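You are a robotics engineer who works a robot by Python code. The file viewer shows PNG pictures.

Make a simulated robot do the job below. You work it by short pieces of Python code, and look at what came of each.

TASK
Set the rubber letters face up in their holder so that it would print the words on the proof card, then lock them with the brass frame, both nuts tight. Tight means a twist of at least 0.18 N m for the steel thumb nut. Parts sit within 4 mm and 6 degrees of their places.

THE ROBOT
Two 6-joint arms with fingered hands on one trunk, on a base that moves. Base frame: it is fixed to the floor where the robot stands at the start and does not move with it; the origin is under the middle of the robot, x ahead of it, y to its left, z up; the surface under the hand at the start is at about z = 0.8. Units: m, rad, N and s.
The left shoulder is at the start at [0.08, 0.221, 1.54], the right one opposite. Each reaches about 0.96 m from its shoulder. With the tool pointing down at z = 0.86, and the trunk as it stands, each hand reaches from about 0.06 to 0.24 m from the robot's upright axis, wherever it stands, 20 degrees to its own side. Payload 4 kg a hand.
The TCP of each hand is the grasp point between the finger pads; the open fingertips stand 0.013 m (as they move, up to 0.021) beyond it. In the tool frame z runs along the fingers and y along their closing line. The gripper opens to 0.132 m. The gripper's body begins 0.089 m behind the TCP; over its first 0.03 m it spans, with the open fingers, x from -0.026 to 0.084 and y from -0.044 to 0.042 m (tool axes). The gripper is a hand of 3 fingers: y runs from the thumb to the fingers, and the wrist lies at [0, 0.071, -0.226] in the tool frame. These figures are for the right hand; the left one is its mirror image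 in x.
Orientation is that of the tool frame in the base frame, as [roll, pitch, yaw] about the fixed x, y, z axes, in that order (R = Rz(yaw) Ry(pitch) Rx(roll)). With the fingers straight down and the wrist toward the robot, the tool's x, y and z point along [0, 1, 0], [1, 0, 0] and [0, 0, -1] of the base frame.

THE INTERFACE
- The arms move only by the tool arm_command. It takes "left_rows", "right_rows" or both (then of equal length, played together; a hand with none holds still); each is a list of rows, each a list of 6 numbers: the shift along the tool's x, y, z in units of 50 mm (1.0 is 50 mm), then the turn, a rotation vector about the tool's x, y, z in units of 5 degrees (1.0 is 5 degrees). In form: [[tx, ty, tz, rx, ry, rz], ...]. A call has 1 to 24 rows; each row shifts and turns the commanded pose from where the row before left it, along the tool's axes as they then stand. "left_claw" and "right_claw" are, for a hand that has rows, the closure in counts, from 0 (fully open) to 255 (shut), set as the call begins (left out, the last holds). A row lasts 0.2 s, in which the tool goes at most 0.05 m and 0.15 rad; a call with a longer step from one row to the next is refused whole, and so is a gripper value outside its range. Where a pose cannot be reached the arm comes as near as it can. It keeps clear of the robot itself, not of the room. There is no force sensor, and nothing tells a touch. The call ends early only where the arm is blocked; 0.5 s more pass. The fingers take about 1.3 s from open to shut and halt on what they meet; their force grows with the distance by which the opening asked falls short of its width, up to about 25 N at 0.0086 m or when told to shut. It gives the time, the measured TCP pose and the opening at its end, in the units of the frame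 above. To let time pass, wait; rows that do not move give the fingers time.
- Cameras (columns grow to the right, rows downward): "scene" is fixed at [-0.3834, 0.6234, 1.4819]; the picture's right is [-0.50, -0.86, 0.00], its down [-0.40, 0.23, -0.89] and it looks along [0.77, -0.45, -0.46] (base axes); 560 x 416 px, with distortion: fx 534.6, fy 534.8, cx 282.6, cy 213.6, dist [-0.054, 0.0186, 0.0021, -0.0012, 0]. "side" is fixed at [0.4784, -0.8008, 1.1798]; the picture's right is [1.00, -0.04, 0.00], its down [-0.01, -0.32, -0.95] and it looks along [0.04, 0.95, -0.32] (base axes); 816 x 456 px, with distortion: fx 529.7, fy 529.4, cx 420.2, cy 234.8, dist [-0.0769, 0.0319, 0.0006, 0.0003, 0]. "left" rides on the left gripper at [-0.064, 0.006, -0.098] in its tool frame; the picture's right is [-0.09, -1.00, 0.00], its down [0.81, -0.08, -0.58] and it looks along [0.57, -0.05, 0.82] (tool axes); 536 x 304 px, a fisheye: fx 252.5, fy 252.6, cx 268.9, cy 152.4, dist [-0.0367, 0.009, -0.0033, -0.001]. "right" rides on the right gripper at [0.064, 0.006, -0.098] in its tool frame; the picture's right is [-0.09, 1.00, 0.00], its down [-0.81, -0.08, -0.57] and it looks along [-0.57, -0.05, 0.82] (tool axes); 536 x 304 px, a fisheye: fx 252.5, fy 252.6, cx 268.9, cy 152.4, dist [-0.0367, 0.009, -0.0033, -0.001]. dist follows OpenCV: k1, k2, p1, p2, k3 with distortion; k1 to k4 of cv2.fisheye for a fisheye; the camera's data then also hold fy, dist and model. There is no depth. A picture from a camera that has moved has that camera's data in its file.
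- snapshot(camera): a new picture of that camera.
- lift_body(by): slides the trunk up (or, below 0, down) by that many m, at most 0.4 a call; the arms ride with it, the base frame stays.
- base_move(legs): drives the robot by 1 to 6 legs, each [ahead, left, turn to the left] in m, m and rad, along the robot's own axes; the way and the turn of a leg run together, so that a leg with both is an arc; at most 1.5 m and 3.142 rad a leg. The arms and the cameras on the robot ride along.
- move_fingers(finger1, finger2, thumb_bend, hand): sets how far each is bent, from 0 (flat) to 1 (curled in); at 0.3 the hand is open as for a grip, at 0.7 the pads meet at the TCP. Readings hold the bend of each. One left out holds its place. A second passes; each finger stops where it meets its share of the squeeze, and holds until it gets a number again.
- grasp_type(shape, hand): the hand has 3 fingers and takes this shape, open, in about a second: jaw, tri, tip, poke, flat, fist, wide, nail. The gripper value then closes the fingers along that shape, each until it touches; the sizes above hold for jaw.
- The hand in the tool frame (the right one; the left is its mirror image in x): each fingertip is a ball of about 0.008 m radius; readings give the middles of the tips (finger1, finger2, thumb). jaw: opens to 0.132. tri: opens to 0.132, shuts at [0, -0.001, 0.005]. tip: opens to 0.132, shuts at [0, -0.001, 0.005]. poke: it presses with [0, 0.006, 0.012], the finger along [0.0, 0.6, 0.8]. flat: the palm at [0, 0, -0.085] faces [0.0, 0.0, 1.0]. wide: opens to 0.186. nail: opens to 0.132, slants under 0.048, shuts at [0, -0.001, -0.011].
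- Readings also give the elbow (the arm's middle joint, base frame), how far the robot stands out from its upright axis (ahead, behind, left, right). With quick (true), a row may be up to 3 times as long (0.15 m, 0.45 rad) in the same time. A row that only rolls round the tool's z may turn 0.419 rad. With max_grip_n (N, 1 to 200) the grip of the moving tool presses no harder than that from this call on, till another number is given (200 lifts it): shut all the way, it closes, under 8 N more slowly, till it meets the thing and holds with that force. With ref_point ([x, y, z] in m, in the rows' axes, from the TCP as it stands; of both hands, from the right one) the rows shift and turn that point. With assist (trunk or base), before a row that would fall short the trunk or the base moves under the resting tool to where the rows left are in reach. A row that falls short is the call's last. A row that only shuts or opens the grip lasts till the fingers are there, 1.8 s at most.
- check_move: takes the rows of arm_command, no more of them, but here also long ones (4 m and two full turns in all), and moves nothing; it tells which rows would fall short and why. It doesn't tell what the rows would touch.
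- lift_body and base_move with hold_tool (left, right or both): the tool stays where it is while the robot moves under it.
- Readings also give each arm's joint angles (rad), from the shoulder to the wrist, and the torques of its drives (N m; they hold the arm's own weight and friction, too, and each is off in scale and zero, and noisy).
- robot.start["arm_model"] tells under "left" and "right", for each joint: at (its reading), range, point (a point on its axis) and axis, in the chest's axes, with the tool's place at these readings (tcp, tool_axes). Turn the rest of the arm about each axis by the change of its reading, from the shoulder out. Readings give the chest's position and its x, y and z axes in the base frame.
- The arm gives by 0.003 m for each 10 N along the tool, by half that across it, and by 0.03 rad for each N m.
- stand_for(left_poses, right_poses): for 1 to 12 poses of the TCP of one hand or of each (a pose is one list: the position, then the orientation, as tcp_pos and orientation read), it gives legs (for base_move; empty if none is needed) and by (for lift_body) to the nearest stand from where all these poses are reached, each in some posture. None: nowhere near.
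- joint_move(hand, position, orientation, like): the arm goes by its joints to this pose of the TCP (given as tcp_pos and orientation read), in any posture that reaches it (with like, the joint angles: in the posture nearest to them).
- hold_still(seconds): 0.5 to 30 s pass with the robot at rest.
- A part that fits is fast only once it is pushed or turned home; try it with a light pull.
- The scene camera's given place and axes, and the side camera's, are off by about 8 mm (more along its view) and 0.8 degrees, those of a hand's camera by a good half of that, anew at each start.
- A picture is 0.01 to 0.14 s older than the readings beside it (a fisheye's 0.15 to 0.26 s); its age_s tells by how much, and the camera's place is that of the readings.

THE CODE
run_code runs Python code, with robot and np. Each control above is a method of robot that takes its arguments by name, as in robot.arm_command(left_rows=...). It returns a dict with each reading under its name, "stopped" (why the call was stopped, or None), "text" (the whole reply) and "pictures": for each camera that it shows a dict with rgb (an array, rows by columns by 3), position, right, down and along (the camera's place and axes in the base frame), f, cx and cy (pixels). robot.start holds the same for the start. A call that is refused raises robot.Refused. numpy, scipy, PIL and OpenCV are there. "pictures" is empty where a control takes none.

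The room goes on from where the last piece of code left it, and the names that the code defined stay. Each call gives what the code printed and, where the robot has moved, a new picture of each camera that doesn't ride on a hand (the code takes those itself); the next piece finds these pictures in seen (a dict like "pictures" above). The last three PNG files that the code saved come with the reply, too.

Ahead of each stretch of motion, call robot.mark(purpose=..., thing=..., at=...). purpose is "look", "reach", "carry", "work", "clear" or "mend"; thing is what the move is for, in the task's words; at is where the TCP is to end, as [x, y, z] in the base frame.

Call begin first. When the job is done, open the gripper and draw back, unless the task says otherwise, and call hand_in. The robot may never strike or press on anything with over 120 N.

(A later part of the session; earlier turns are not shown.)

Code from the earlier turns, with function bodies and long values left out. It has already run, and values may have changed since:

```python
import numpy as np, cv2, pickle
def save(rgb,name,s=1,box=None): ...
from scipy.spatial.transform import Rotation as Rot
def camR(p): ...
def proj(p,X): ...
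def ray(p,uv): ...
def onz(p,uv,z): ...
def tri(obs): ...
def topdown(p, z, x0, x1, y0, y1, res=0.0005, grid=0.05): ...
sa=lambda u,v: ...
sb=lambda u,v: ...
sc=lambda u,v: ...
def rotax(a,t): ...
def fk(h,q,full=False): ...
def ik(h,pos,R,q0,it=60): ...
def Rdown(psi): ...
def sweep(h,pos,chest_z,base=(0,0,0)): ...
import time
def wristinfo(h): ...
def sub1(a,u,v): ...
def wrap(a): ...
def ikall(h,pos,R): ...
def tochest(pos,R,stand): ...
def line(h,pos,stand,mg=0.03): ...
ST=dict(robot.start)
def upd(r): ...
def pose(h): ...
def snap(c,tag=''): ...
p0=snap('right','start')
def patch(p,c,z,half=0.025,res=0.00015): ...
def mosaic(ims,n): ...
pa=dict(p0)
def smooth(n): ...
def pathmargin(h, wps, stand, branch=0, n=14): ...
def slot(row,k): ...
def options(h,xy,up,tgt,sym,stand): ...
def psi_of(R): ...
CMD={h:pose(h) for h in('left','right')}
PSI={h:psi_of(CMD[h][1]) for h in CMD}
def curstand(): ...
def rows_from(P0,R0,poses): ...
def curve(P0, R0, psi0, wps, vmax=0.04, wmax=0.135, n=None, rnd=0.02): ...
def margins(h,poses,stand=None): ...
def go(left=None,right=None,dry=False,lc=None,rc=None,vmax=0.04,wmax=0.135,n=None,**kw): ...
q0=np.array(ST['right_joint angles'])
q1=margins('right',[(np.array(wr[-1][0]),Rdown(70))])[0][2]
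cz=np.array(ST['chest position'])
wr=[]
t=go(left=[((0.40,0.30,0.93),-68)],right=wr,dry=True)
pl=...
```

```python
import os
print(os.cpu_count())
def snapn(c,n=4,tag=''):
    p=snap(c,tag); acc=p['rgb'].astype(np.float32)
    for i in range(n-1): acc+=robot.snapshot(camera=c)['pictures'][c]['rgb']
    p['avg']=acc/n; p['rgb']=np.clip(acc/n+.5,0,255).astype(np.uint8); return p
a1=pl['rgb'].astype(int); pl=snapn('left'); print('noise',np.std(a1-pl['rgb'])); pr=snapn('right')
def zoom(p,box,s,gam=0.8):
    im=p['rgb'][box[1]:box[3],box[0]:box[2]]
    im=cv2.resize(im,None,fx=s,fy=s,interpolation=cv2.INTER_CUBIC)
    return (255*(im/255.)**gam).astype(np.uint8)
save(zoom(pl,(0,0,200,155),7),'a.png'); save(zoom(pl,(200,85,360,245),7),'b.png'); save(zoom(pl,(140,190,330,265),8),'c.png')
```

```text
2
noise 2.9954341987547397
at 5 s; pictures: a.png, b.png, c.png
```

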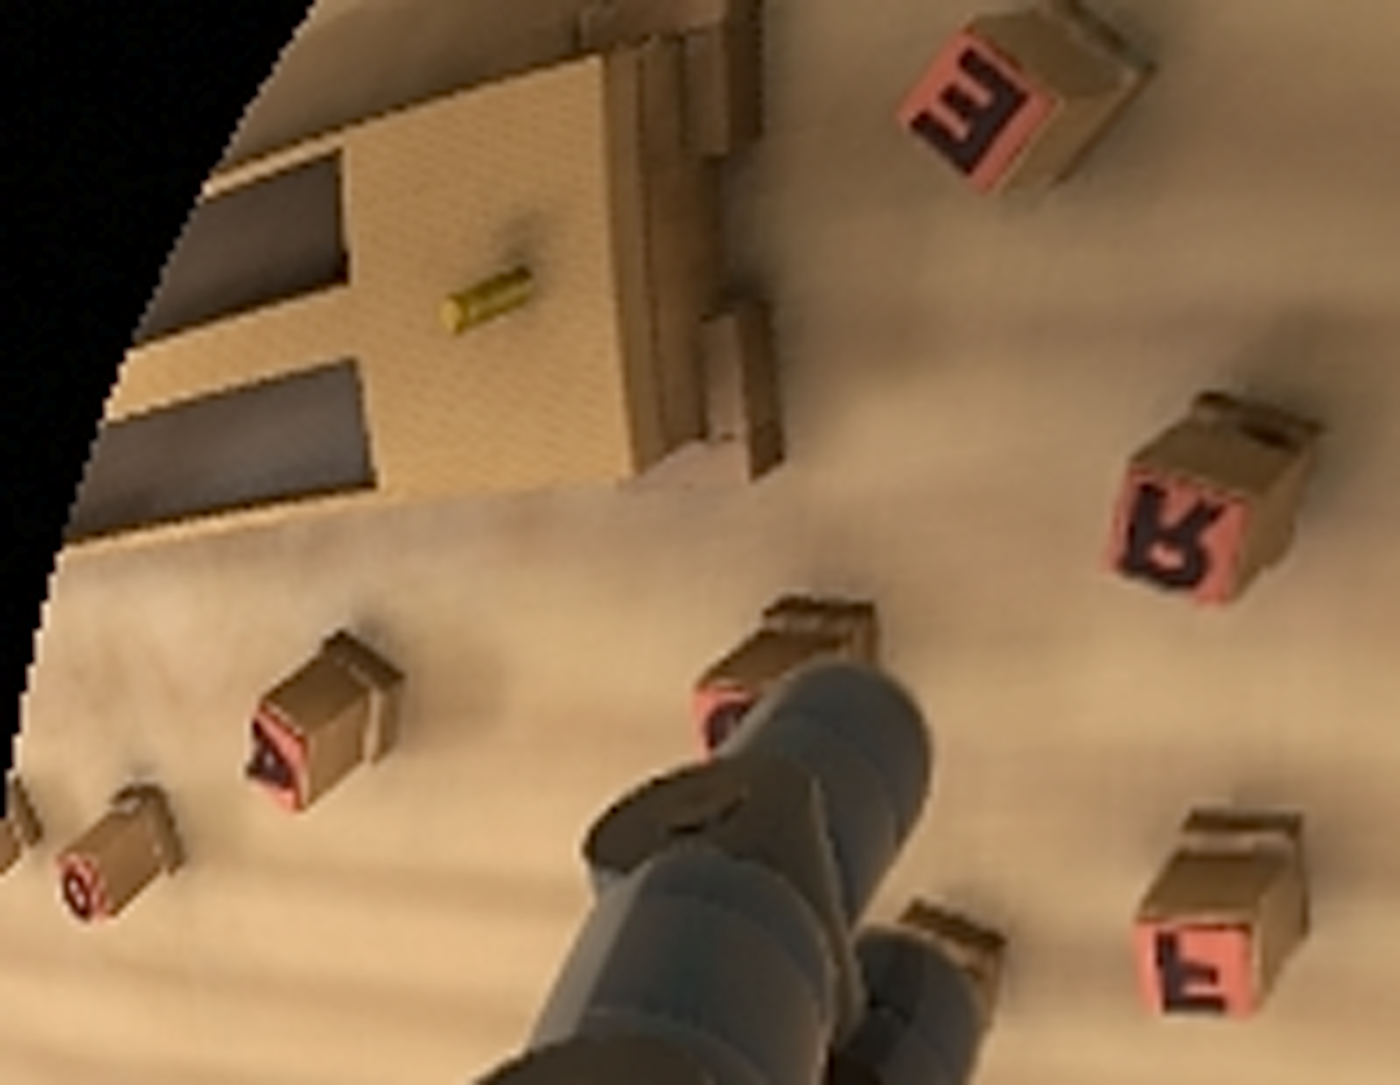

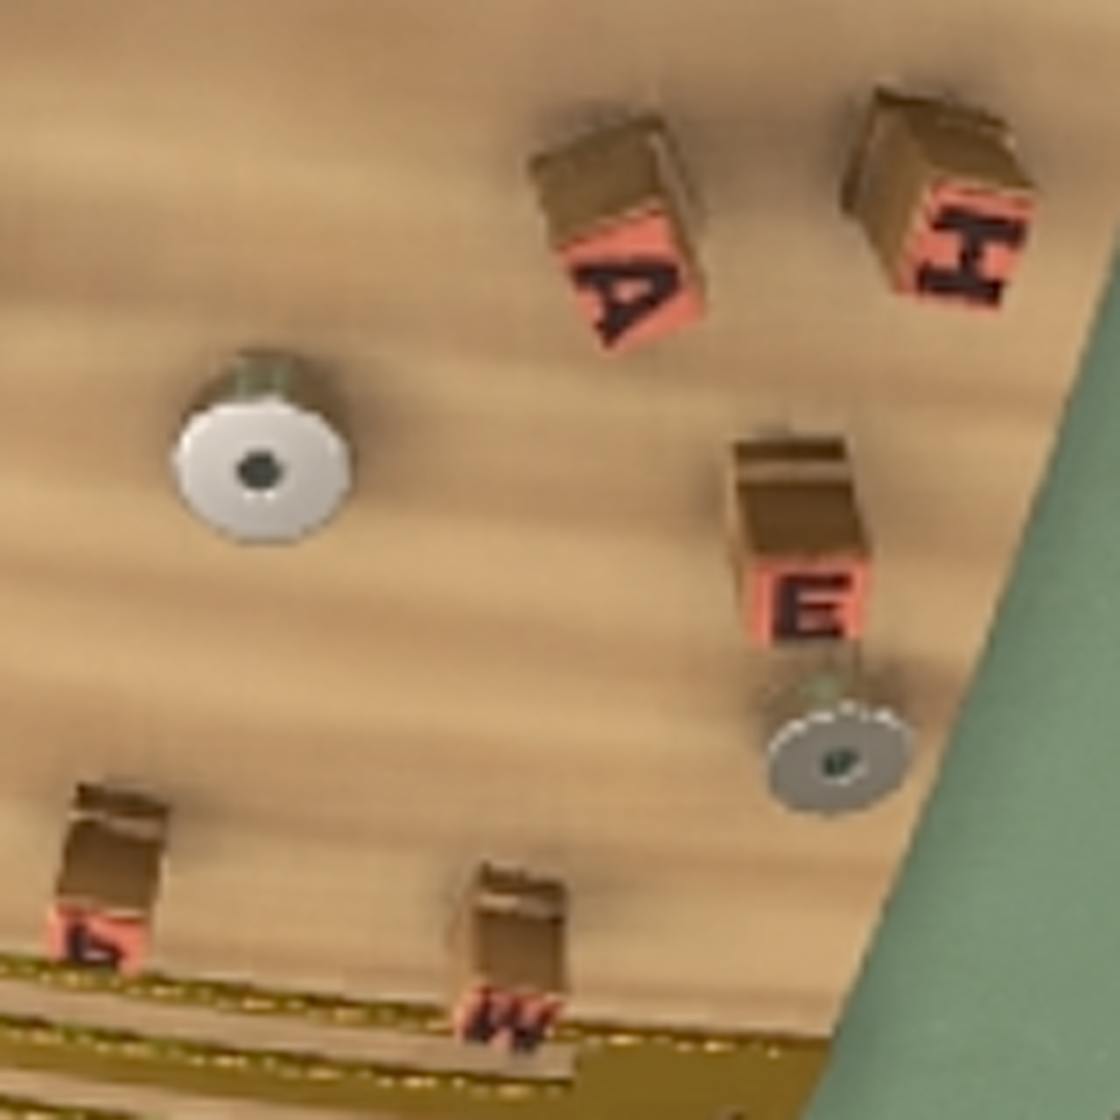

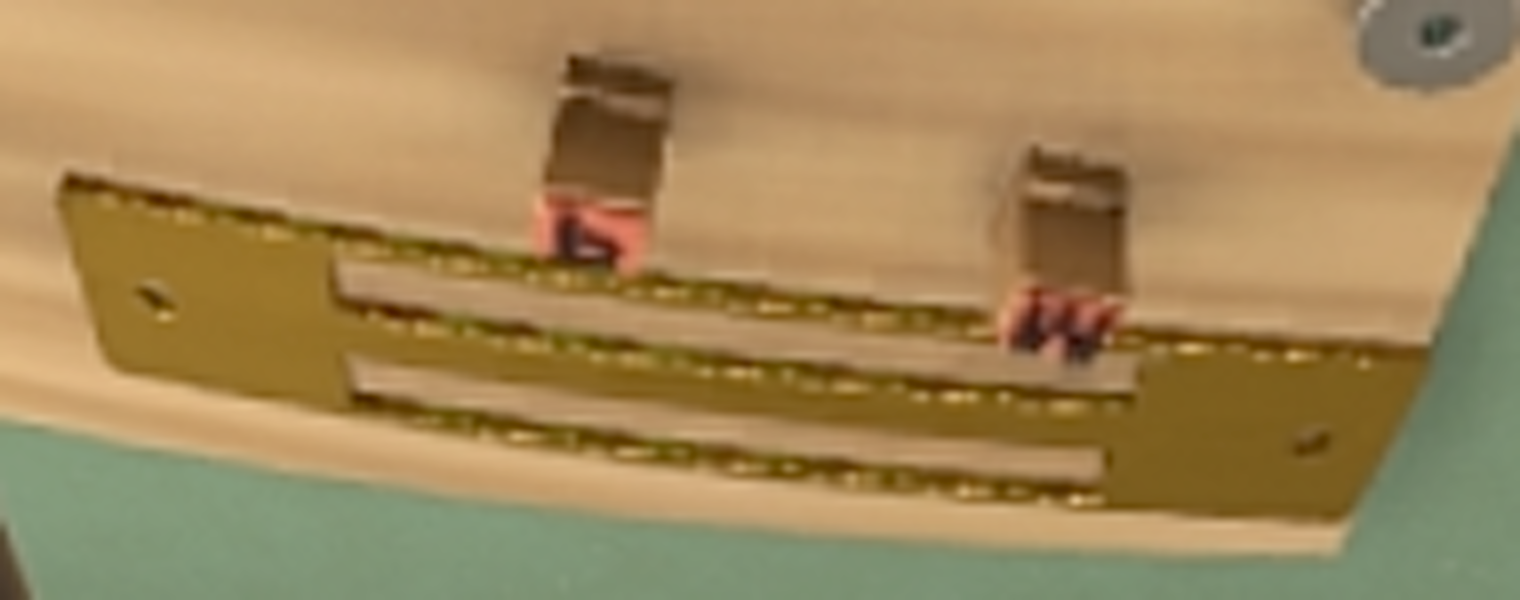

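```python
PL1=pl; PR1=pr
robot.mark(purpose='reach',thing='rubber letters left of the holder',at=[0.46,0.21,0.915])
r=go(left=[((0.46,0.21,0.915),-68)],lc=185)
print(ST['left_fingertips'],ST['left_bend'])
PL2=snapn('left'); s=snap('scene'); d=snap('side')
save(zoom(PL2,(0,0,536,304),2.7),'a.png')
save(topdown(PL2,0.837,0.40,0.7,0.0,0.45,0.0003),'b.png')
save(zoom(s,(190,170,330,300),7),'c.png')
```

```text
left t 6.2 at [0.4593 0.2084 0.9158] err mm [-0.7 -1.6  0.8] deg [ 0.27 -0.26  0.12] w 0.0538 cz 1.5397
[[-0.0126, 0.035, 0.0059], [0.0115, 0.035, 0.0052], [0.0006, -0.0367, 0.0054]] [0.53, 0.53, 0.54]
at 6 s; pictures: scene, side, a.png, b.png, c.png
```

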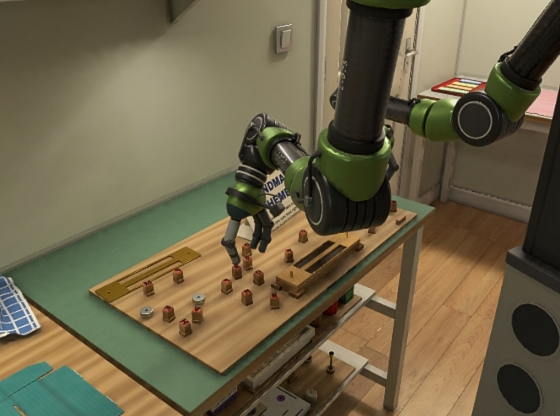

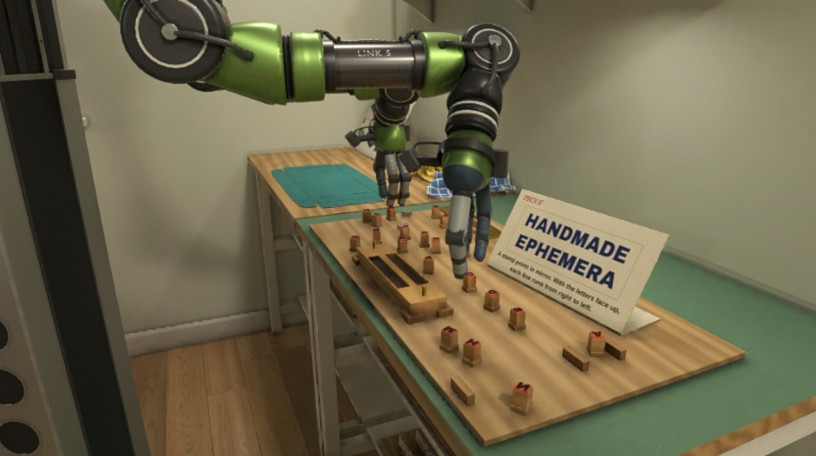

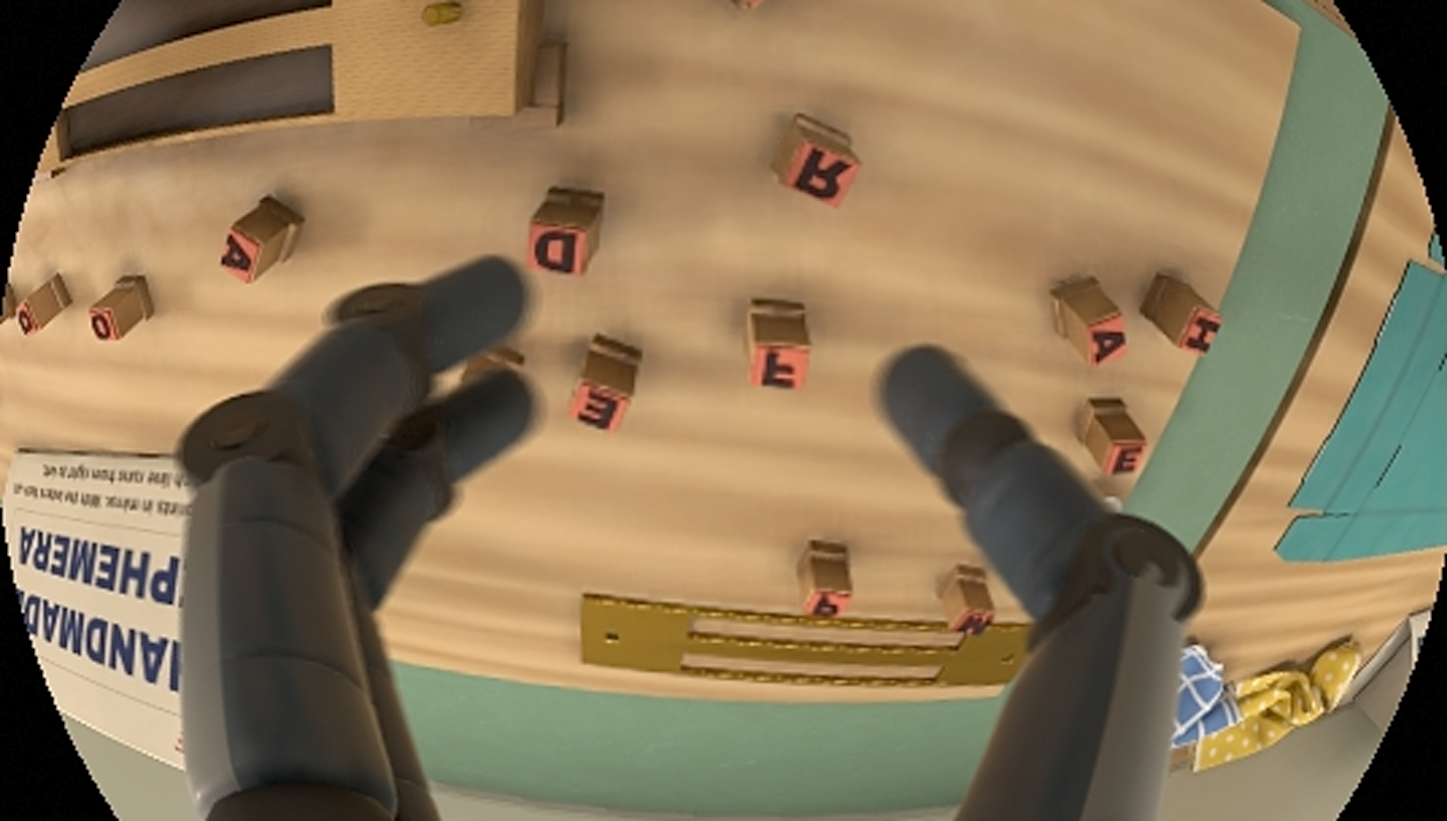

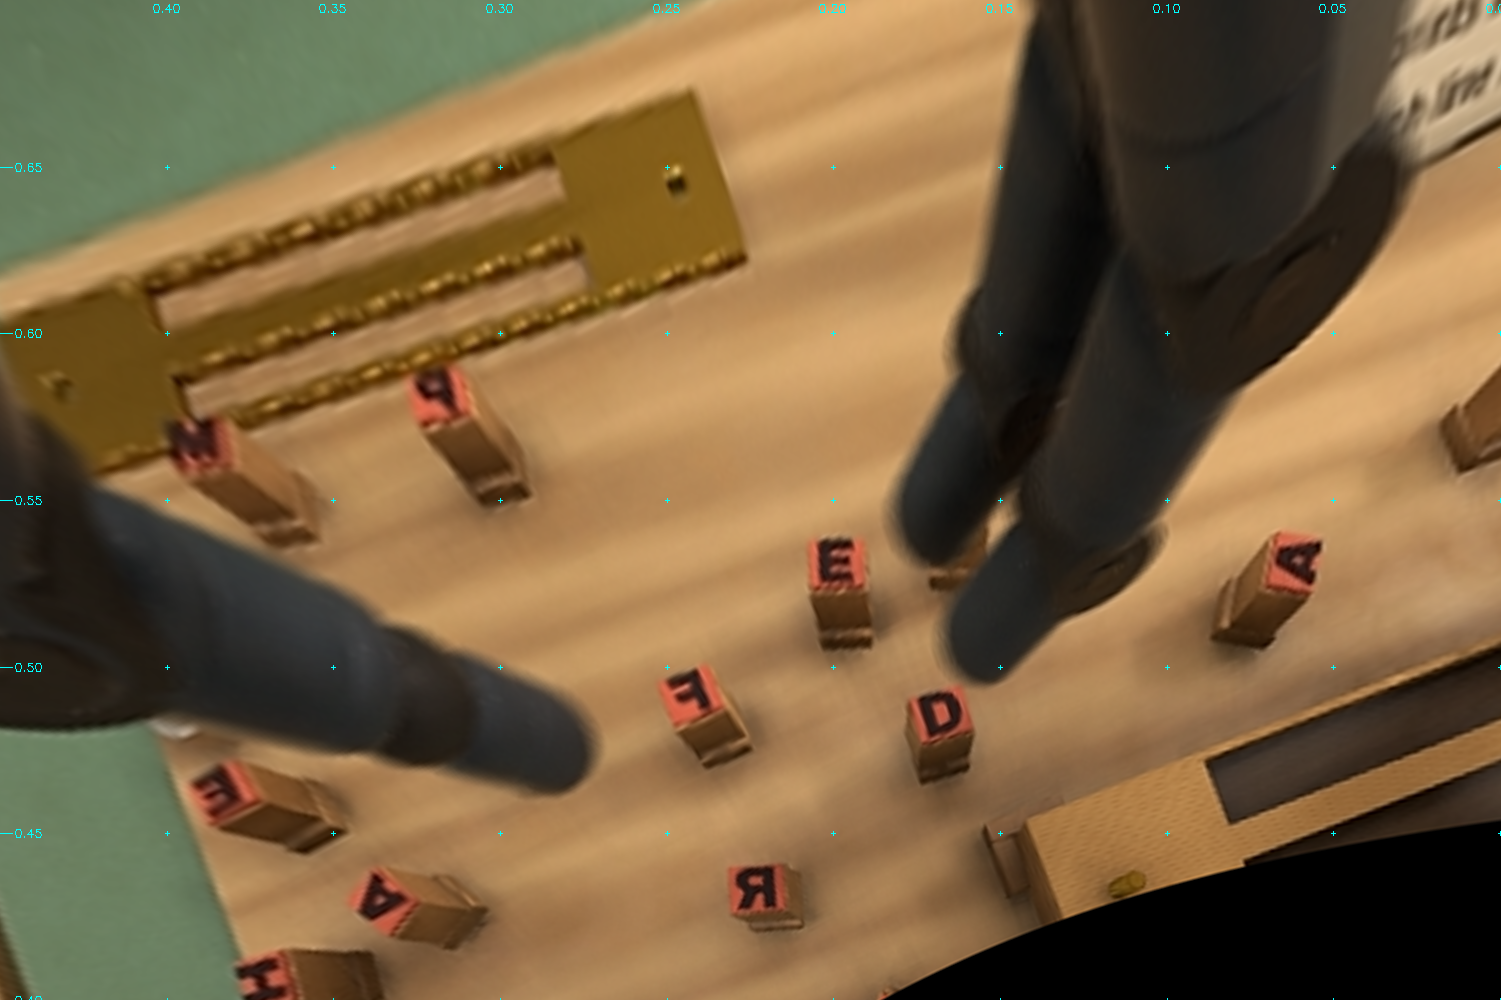

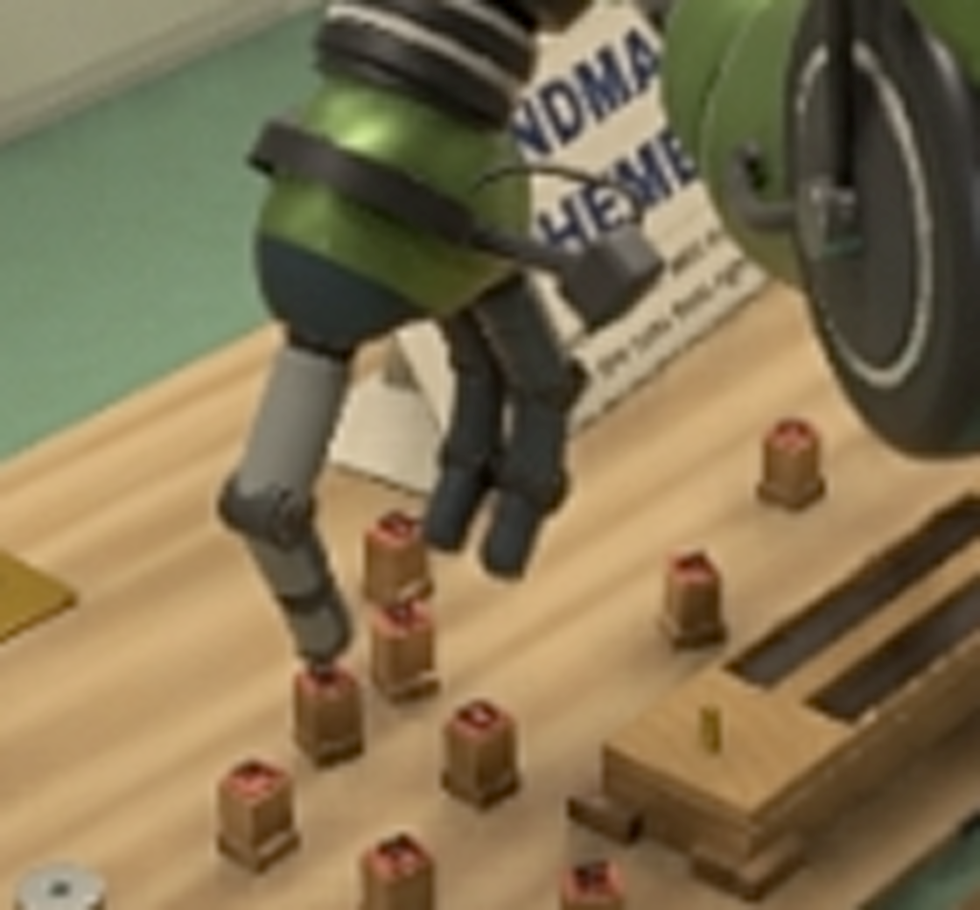

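```python
r=robot.snapshot(camera='left'); print(r.keys(), r['text'])
def overlay(p,segs=(),pts=(),box=None,s=4,gam=0.7,col=(0,255,0)):
    box=box or (0,0,p['rgb'].shape[1],p['rgb'].shape[0])
    box=(max(0,int(box[0])),max(0,int(box[1])),int(box[2]),int(box[3]))
    im=np.ascontiguousarray(zoom(p,box,s,gam))
    f=lambda uv:((uv-np.array(box[:2])+.5)*s-.5)
    for sg in segs:
        sg=np.asarray(sg,float)
        X=np.concatenate([np.linspace(a,b,max(2,int(np.linalg.norm(b-a)/0.005))) for a,b in zip(sg[:-1],sg[1:])])
        cv2.polylines(im,[np.round(f(proj(p,X))*16).astype(np.int32)],False,col,1,cv2.LINE_AA,4)
    for X in pts: cv2.drawMarker(im,tuple(np.round(f(proj(p,X))).astype(int).tolist()),(0,255,255),cv2.MARKER_CROSS,7,1)
    return im
def ballsil(p,c,r=0.008):
    v=c-p['position']; d=np.linalg.norm(v); v/=d; a=np.cross(v,[0.3,1,0.1]); a/=np.linalg.norm(a); b=np.cross(v,a)
    t=np.linspace(0,2*np.pi,40)[:,None]; rr=r*np.sqrt(1-(r/d)**2)
    return c-v*r*r/d+rr*(np.cos(t)*a+np.sin(t)*b)
def tipsW(p): return p['tcp']+p['tips']@p['R'].T
save(overlay(PR1,[ballsil(PR1,c) for c in tipsW(PR1)],tipsW(PR1),(120,80,480,260),4,0.45),'a.png')
save(overlay(PL1,[ballsil(PL1,c) for c in tipsW(PL1)],tipsW(PL1),(40,70,480,230),3.4,0.45),'b.png')
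save(overlay(p0,[ballsil(p0,c) for c in tipsW(p0)],tipsW(p0),(70,70,510,230),3.4,0.45),'c.png')
```

```text
dict_keys(['stopped', 'text', 'taken', 'pictures']) taken
at 7 s; pictures: a.png, b.png, c.png
```

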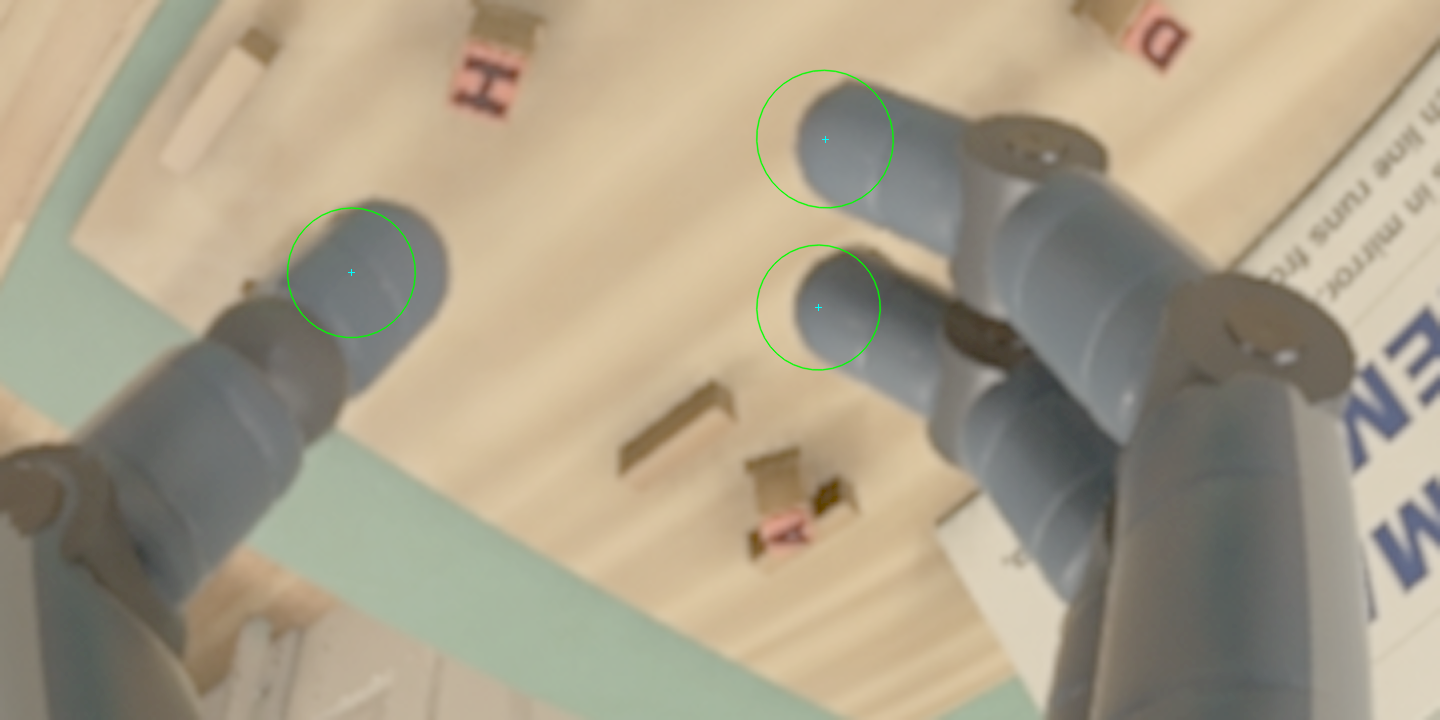

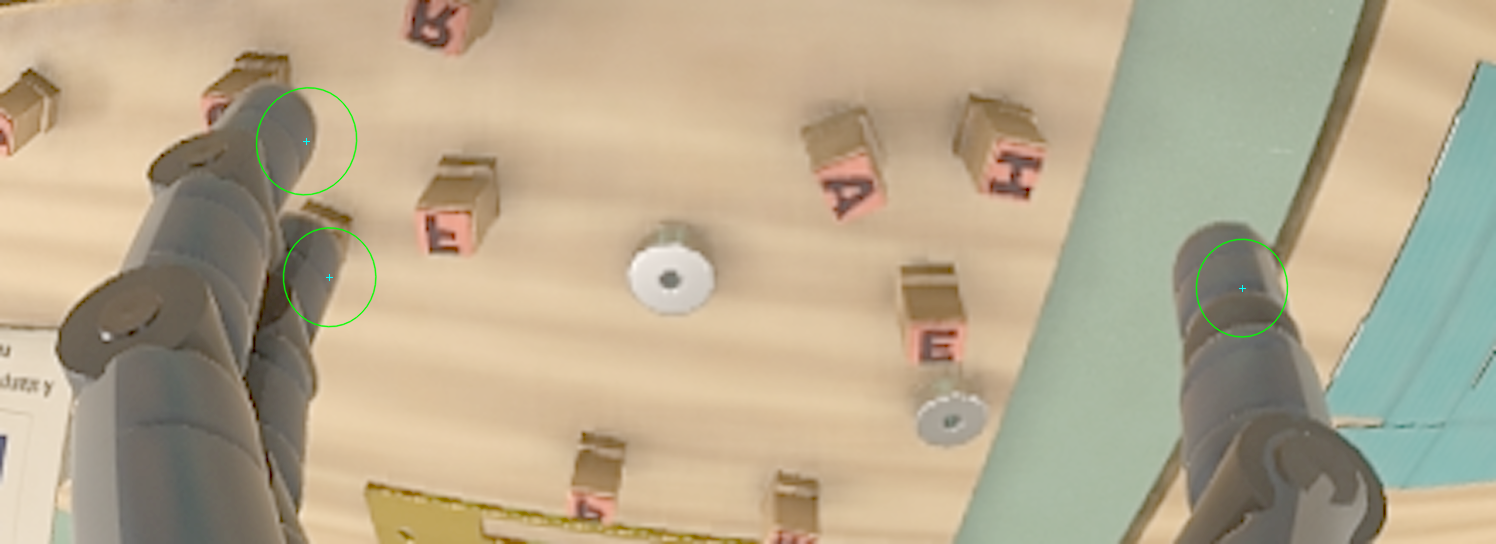

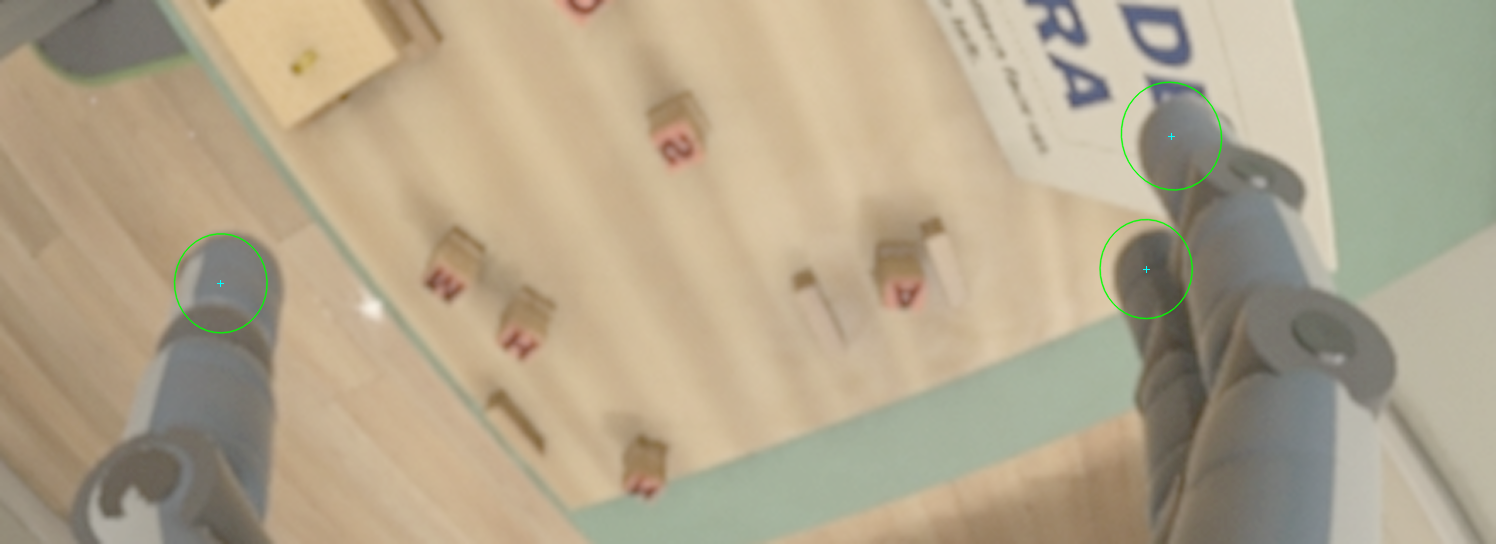

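```python
from scipy.special import ndtr
from scipy.optimize import least_squares
_RC={}
def camrays(p):
    k=p['cam']
    if k not in _RC:
        H,W=p['rgb'].shape[:2]; u,v=np.meshgrid(np.arange(W),np.arange(H))
        if p['model']=='fisheye':
            x=(u-p['cx'])/p['f']; y=(v-p['cy'])/p['fy']; td=np.hypot(x,y)+1e-12; th=td.copy(); d=p['dist']
            for i in range(20): th=td/(1+d[0]*th**2+d[1]*th**4+d[2]*th**6+d[3]*th**8)
            _RC[k]=np.stack([np.sin(th)*x/td,np.sin(th)*y/td,np.cos(th)],-1)
        else: _RC[k]=(ray(p,np.stack([u,v],-1))@camR(p).T).reshape(H,W,3)
    return _RC[k]
FQ=[((1,0,0),[4,5,7,6]),((-1,0,0),[0,1,3,2]),((0,1,0),[2,3,7,6]),((0,-1,0),[0,1,5,4]),((0,0,1),[1,3,7,5])]
def boxv(lo,hi): return np.array([[x,y,z] for x in(lo[0],hi[0]) for y in(lo[1],hi[1]) for z in(lo[2],hi[2])])
def quadcov(V,rays,k):
    N=np.cross(V,np.roll(V,-1,0)); N/=np.linalg.norm(N,axis=1)[:,None]+1e-15
    if N[0]@V[2]<0: N=-N
    F=ndtr(rays@N.T*k)
    return np.clip(F[:,0]+F[:,2]-1,0,1)*np.clip(F[:,1]+F[:,3]-1,0,1)
def boxcov(lo,hi,cl,rays,k):
    # cl: camera place in the local frame; rays in the local frame
    V=boxv(lo,hi)-cl; out=np.zeros((5,len(rays)))
    for i,(n,ix) in enumerate(FQ):
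        if V[ix[0]]@n<0: out[i]=quadcov(V[ix],rays,k)
    s=out.sum(0); return out/np.maximum(s,1)
DIM=dict(D=0.016,W=0.016,H=0.028,F=0.021,Fh=0.005,rb=0.0005)
SIG=dict(left=0.6,right=1.0,side=0.9,scene=0.7)
def lettercov(cl,rays,k,dm):
    D,W,H,F,Fh,rb=[dm[x] for x in('D','W','H','F','Fh','rb')]
    C=np.zeros((12,len(rays))); C[0]=1
    def put(cov,lab):
        a=cov.sum(0); C[:]*=(1-a)
        for c,l in zip(cov,lab): C[l]+=c
    put(boxcov((-F/2,-W/2,-H),(F/2,W/2,-H+Fh),cl,rays,k),[1,1,3,3,4])
    b=boxcov((-D/2,-W/2,-H+Fh),(D/2,W/2,0),cl,rays,k)
    a=b.sum(0); side=b[2]+b[3]; fs=C[3].copy()
    put(b,[2,2,3,3,5])
    leak=np.minimum(C[4],4*side*(1-side)*4*fs*(1-fs)); C[4]-=leak; C[3]+=leak
    return C
def Rz(d): return rotax([0,0,1],np.radians(d))
def capmask(p,rays_w,caps,grow=0.0):
    m=np.zeros(len(rays_w),bool)
    for a,b,r in caps:
        for t in np.linspace(0,1,max(2,int(np.linalg.norm(b-a)/0.003))):
            v=a+(b-a)*t-p['position']; d=np.linalg.norm(v)
            m|=rays_w@(v/d)>np.cos(np.arcsin(min(1,r/d))+grow)
    return m
def boxmask(p,rays_w,c,R,lo,hi):
    o=R.T@(p['position']-c); d=rays_w@R
    t1=(np.array(lo)-o)/d; t2=(np.array(hi)-o)/d
    return np.minimum(t1,t2).max(1)<np.maximum(t1,t2).min(1)
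DRED=np.array([170,80,50.]); DRED/=np.linalg.norm(DRED); _e1=np.cross(DRED,[0,0,1.]); _e1/=np.linalg.norm(_e1); CB=np.array([DRED,_e1,np.cross(DRED,_e1)])
class LFit:
    def __init__(s,p,c,R,dm,occ=None,band=4):
        s.p=p; V=np.r_[boxv((-dm['F']/2,-dm['W']/2,-dm['H']),(dm['F']/2,dm['W']/2,0))]@R.T+c
        uv=proj(p,V); H,W=p['rgb'].shape[:2]
        b=np.r_[np.floor(uv.min(0))-band-1,np.ceil(uv.max(0))+band+2].astype(int); b=np.clip(b,0,[W,H,W,H]); s.box=b
        s.sh=(b[3]-b[1],b[2]-b[0]); rw=camrays(p)[b[1]:b[3],b[0]:b[2]].reshape(-1,3)@camR(p)
        s.k=p['f']/SIG[p['cam']]
        cl=R.T@(p['position']-c); C=lettercov(cl,rw@R,s.k,dm)
        m=cv2.dilate((C[0]<0.5).reshape(s.sh).astype(np.uint8),cv2.getStructuringElement(cv2.MORPH_ELLIPSE,(2*band+1,2*band+1))).ravel()>0
        im=np.asarray(p.get('avg',p['rgb']),np.float32)[b[1]:b[3],b[0]:b[2]].reshape(-1,3)
        m&=im.sum(1)>25
        if occ is not None: m&=~occ(p,rw)
        s.m=m; s.rw=rw[m]; s.I=im[m]@CB.T
        g=boxcov((-0.0062,-0.0072,0),(0.0062,0.0072,0.0012),cl,s.rw@R,s.k).sum(0)
        s.w=np.ones((m.sum(),3)); s.w[:,0]=0.6*(g<0.03)+0.01; s.w0=s.w.copy()
        v,u=np.divmod(np.nonzero(m)[0],s.sh[1]); s.u=u/s.sh[1]-.5; s.v=v/s.sh[0]-.5
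        gu,gv=np.meshgrid(np.linspace(-.5,.5,4),np.linspace(-.5,.5,4))
        B=np.exp(-((s.u[:,None]-gu.ravel())**2+(s.v[:,None]-gv.ravel())**2)/(2*0.2**2)); s.B=B/B.sum(1)[:,None]
    def res(s,c,R,dm,full=False):
        C=lettercov(R.T@(s.p['position']-c),s.rw@R,s.k,dm)
        A=np.c_[C[:6].T,C[0][:,None]*s.B,(C[2:4]*s.u).T,(C[2:4]*s.v).T]
        reg=np.diag([1e-4]*6+[0.15]*16+[0.3]*4); M=np.zeros_like(s.I)
        for ch in range(3):
            Aw=A*s.w[:,ch:ch+1]; M[:,ch]=A@np.linalg.solve(Aw.T@Aw+reg,Aw.T@(s.I[:,ch]*s.w[:,ch]))
        if full: return M
        return ((s.I-M)*s.w).ravel()
    def reweight(s,c,R,dm):
        e=np.linalg.norm((s.I-s.res(c,R,dm,True))*s.w0,axis=1); s.w=s.w0/np.sqrt(1+(e/10)**2)[:,None]
def gn(f,x,step,it=5,tol=0.05):
    x=np.array(x,float); step=np.array(step,float); r=f(x)
    for k in range(it):
        J=np.array([f(x+np.eye(len(x))[i]*step[i])-r for i in range(len(x))]).T
        d=-np.linalg.solve(J.T@J+1e-6*np.eye(len(x)),J.T@r)
        for a in (1.5,1,0.5,0.2):
            r2=f(x+a*d*step)
            if r2@r2<r@r: break
        else: break
        x=x+a*d*step; r=r2
        if np.abs(d).max()<tol: break
    return x,r,J
def letteredges(c,R,dm=None):
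    dm=dm or DIM; out=[]
    for lo,hi in (((-dm['D']/2,-dm['W']/2,-dm['H']+dm['Fh']),(dm['D']/2,dm['W']/2,0)),((-dm['F']/2,-dm['W']/2,-dm['H']),(dm['F']/2,dm['W']/2,-dm['H']+dm['Fh']))):
        V=boxv(lo,hi)@R.T+c
        for n,ix in FQ: out.append((R@np.array(n),V[ix+ix[:1]]))
    return out
def visedges(p,c,R,dm=None): return [V for n,V in letteredges(c,R,dm) if (V[0]-p['position'])@n<0]
def fitletter(p,c,up,dm=None,occ=None,freez=False,rounds=3):
    dm=dm or DIM; x=np.r_[c,up].astype(float); ix=[0,1,2,3] if freez else [0,1,3]
    for k in range(rounds):
        L=LFit(p,x[:3],Rz(x[3]),dm,occ,5 if k==0 else 4)
        if k==0: L.k/=1.8
        else: L.reweight(x[:3],Rz(x[3]),dm)
        def f(y):
            z=x.copy(); z[ix]=y; return L.res(z[:3],Rz(z[3]),dm)
        x[ix],r,J=gn(f,x[ix],np.array([5e-5,5e-5,5e-5,0.3])[ix])
    return x,np.sqrt(np.mean(r**2)),L
def showfit(p,c,R,L,size=330,extra=()):
    b=L.box; s=size/max(b[2]-b[0],b[3]-b[1]); s=max(1,int(s))
    return overlay(p,visedges(p,c,R)+list(extra),[],b,s)
def seed(p,c,z):
    # centre of the red top near c
    im=topdown(p,z,c[0]-.016,c[0]+.016-1e-9,c[1]-.016,c[1]+.016-1e-9,0.0004,0).astype(float)
    m=((im[...,0]-im[...,1])/(im[...,0]+1)>0.33)&(im[...,2]>0.6*im[...,1])|(im[...,2]>0.9*im[...,1])&(im[...,0]>1.15*im[...,1])
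    v,u=np.nonzero(m)
    if len(u)<100: return np.r_[c[:2],z]
    return np.array([c[0]+.016-v.mean()*0.0004,c[1]+.016-u.mean()*0.0004,z])
LET={'E1':(0.392,0.178,150),'R':(0.433,0.222,0),'F':(0.49,0.242,20),'D2':(0.486,0.168,190),'E2':(0.533,0.2,180),'A1':(0.531,0.062,-110),'A2':(0.431,0.334,125),'H2':(0.404,0.369,110),'E3':(0.463,0.383,25),'P':(0.582,0.317,5),'M2':(0.567,0.39,15),
 'O':(0.592,-0.012,22),'D1':(0.617,-0.078,130),'S':(0.644,-0.138,25),'A0':(0.732,-0.213,-92),'M1':(0.542,-0.19,-140),'H1':(0.567,-0.224,45),'N':(0.61,-0.32,55)}
PL2=snapn('left'); PL2['tips']=None
P0=pa; P0['cam']='right'; P0.pop('avg',None)
VIEWS={'PL1':(PL1,['E1','R','F','A1','A2','H2','E3','P','M2']),'PL2':(PL2,['R','F','D2','E2','A1','A2','E3','P','M2','O']),'PR1':(PR1,['M1','H1','D1','O']),'P0':(P0,['O','D1','S','A0','M1','H1','N'])}
FITS={}; ims=[]; t0=time.time()
for vn,(p,ls) in VIEWS.items():
    for n in ls:
        x,e,L=fitletter(p,seed(p,LET[n],0.837),LET[n][2]); FITS[vn,n]=x
        print(vn,n,x.round(4),round(e,2)); ims.append(showfit(p,x[:3],Rz(x[3]),L,250))
print(time.time()-t0)
save(mosaic(ims,6),'a.png')
```

```text
PL1 E1 [  0.3907   0.1796   0.837  161.6078] 2.86
Traceback (most recent call last):
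  File "code14", line 131, in <module>
    print(vn,n,x.round(4),round(e,2)); ims.append(showfit(p,x[:3],Rz(x[3]),L,250))
                                                  ~~~~~~~^^^^^^^^^^^^^^^^^^^^^^^^
  File "code14", line 114, in showfit
    return overlay(p,visedges(p,c,R)+list(extra),[],b,s)
  File "code13", line 4, in overlay
    box=box or (0,0,p['rgb'].shape[1],p['rgb'].shape[0])
        ^^^^^^^^^^^^^^^^^^^^^^^^^^^^^^^^^^^^^^^^^^^^^^^^
ValueError: The truth value of an array with more than one element is ambiguous. Use a.any() or a.all()
at 7 s; pictures: none, as the robot has not moved
```

```python
def showfit(p,c,R,L,size=330,extra=()):
    b=L.box; s=size/max(b[2]-b[0],b[3]-b[1]); s=max(1,int(s))
    return overlay(p,visedges(p,c,R)+list(extra),[],tuple(b),s)
FITS={}; ims=[]; t0=time.time()
for vn,(p,ls) in VIEWS.items():
    for n in ls:
        x,e,L=fitletter(p,seed(p,LET[n],0.837),LET[n][2]); FITS[vn,n]=x
        print(vn,n,x.round(4),round(e,2)); ims.append(showfit(p,x[:3],Rz(x[3]),L,250))
print(time.time()-t0)
save(mosaic(ims,6),'a.png')
```

```text
PL1 E1 [  0.3907   0.1796   0.837  161.6078] 2.86
PL1 R [0.4311 0.2222 0.837  5.7929] 2.91
PL1 F [ 0.4888  0.2418  0.837  22.5565] 3.68
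PL1 A1 [ 5.29800e-01  6.06000e-02  8.37000e-01 -9.92719e+01] 3.79
PL1 A2 [  0.427    0.3346   0.837  139.0776] 3.13
PL1 H2 [  0.4032   0.369    0.837  107.6399] 3.35
PL1 E3 [ 0.4591  0.3823  0.837  30.42  ] 3.64
PL1 P [ 0.577   0.3174  0.837  11.9958] 3.97
PL1 M2 [ 0.5627  0.3897  0.837  17.2976] 3.76
PL2 R [0.4331 0.2227 0.837  3.6573] 3.33
PL2 F [ 0.4907  0.2421  0.837  23.5294] 3.57
PL2 D2 [4.852000e-01 1.678000e-01 8.370000e-01 1.982194e+02] 3.73
PL2 E2 [  0.5297   0.1994   0.837  185.0472] 4.02
PL2 A1 [ 5.31000e-01  6.24000e-02  8.37000e-01 -9.94682e+01] 3.58
PL2 A2 [  0.43     0.3345   0.837  136.8147] 3.1
PL2 E3 [ 0.4619  0.3815  0.837  31.4559] 3.75
PL2 P [ 0.5795  0.3171  0.837  14.7939] 3.96
PL2 M2 [0.5674 0.3898 0.837  6.8721] 4.09
PL2 O [ 5.92800e-01 -1.69000e-02  8.37000e-01  2.41317e+01] 3.94
PR1 M1 [   0.5413   -0.1881    0.837  -141.4224] 2.76
PR1 H1 [ 0.5676 -0.2216  0.837  45.2006] 2.47
PR1 D1 [ 6.189000e-01 -7.390000e-02  8.370000e-01  1.267983e+02] 3.17
PR1 O [ 5.92900e-01 -3.70000e-03  8.37000e-01  2.16287e+01] 3.19
P0 O [ 5.94200e-01 -1.03000e-02  8.37000e-01  2.13127e+01] 2.95
P0 D1 [ 6.176000e-01 -7.990000e-02  8.370000e-01  1.324494e+02] 3.01
P0 S [ 0.6443 -0.14    0.837  19.5566] 2.56
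P0 A0 [  0.7317  -0.2143   0.837  -96.8453] 2.59
P0 M1 [   0.5434   -0.191     0.837  -137.9146] 3.31
P0 H1 [ 0.5685 -0.2252  0.837  43.3093] 2.54
P0 N [ 0.6103 -0.3215  0.837  57.9977] 2.79
10.745810985565186
at 7 s; pictures: a.png
```

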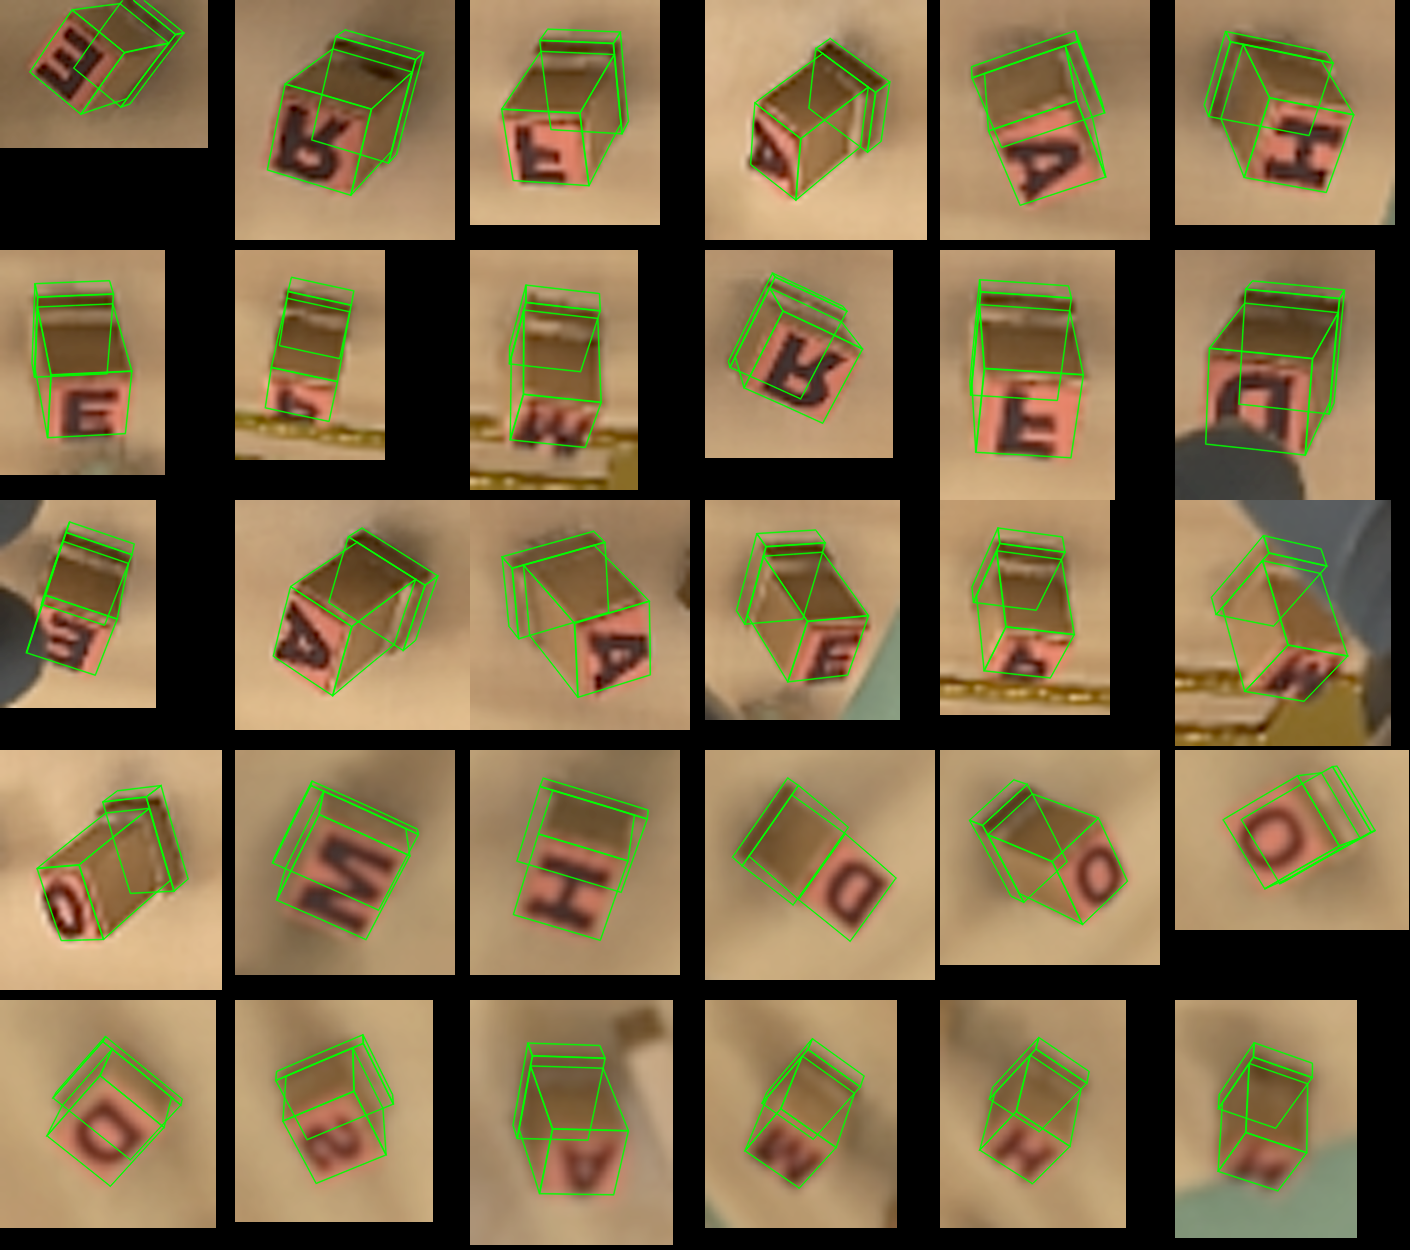

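```python
DK=['D','W','H','F','Fh']
def fitdims(items,dm,rounds=3):
    dm=dict(dm); X=[np.array(x) for p,x,o in items]
    for k in range(rounds):
        Ls=[]
        for i,(p,_,o) in enumerate(items):
            X[i],e,L=fitletter(p,X[i][:3],X[i][3],dm,o,rounds=2); Ls.append(L)
        for it in range(3):
            Hs=np.zeros((5,5)); g=np.zeros(5); st=[]
            for L,x in zip(Ls,X):
                r=L.res(x[:3],Rz(x[3]),dm); Jp=[];Jd=[]
                for j,s in((0,5e-5),(1,5e-5),(3,0.3)):
                    y=x.copy(); y[j]+=s; Jp.append(L.res(y[:3],Rz(y[3]),dm)-r)
                for kk in DK: Jd.append(L.res(x[:3],Rz(x[3]),{**dm,kk:dm[kk]+5e-5})-r)
                Jp=np.array(Jp).T; Jd=np.array(Jd).T; Pi=np.linalg.pinv(Jp); Jr=Jd-Jp@(Pi@Jd); Hs+=Jr.T@Jr; g+=Jr.T@r; st.append((Pi@r,Pi@Jd))
            d=-np.linalg.solve(Hs,g)
            for kk,v in zip(DK,d): dm[kk]+=v*5e-5
            for x,(a,b) in zip(X,st): x[[0,1,3]]+=-(a+b@d)*np.array([5e-5,5e-5,0.3])
        print({k:round(v*1000,2) for k,v in dm.items()},np.sqrt(np.mean(np.concatenate([L.res(x[:3],Rz(x[3]),dm) for L,x in zip(Ls,X)])**2)).round(3))
    return dm,X,Ls
keys=[('PL1',n) for n in['R','F','A1','A2','H2','E3']]+[('PL2',n) for n in['R','F','A1','A2','E3']]
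dm,X,Ls=fitdims([(VIEWS[v][0],FITS[v,n],None) for v,n in keys],dict(DIM,H=0.025,Fh=0.006,F=0.02))
ims=[showfit(L.p,x[:3],Rz(x[3]),L,330) for L,x in zip(Ls,X)]
save(mosaic(ims,4),'a.png')
keys2=[('PR1',n) for n in['M1','H1','D1','O']]
dm2,X2,Ls2=fitdims([(VIEWS[v][0],FITS[v,n],None) for v,n in keys2],dm)
ims=[]
for L,x,d_ in [(Ls[1],X[1],dm),(Ls[2],X[2],dm),(Ls[7],X[7],dm),(Ls2[1],X2[1],dm2),(Ls2[2],X2[2],dm2)]:
    M=L.res(x[:3],Rz(x[3]),d_,True)
    for A in (L.I@CB,M@CB):
        im=np.zeros((L.sh[0]*L.sh[1],3)); im[L.m]=A; ims.append(cv2.resize(np.clip(im,0,255).astype(np.uint8).reshape(*L.sh,3),None,fx=6,fy=6,interpolation=cv2.INTER_NEAREST))
save(mosaic(ims,4),'b.png')
```

```text
{'D': np.float64(15.33), 'W': np.float64(16.6), 'H': np.float64(26.18), 'F': np.float64(19.28), 'Fh': np.float64(6.61), 'rb': 0.5} 3.277
{'D': np.float64(14.9), 'W': np.float64(16.91), 'H': np.float64(26.57), 'F': np.float64(18.9), 'Fh': np.float64(6.77), 'rb': 0.5} 3.22
{'D': np.float64(14.73), 'W': np.float64(17.03), 'H': np.float64(26.79), 'F': np.float64(18.72), 'Fh': np.float64(6.86), 'rb': 0.5} 3.221
{'D': np.float64(14.29), 'W': np.float64(17.03), 'H': np.float64(26.99), 'F': np.float64(18.52), 'Fh': np.float64(5.89), 'rb': 0.5} 2.561
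{'D': np.float64(14.19), 'W': np.float64(17.05), 'H': np.float64(26.97), 'F': np.float64(18.51), 'Fh': np.float64(5.59), 'rb': 0.5} 2.569
{'D': np.float64(14.17), 'W': np.float64(17.05), 'H': np.float64(26.97), 'F': np.float64(18.5), 'Fh': np.float64(5.49), 'rb': 0.5} 2.572
at 7 s; pictures: a.png, b.png
```

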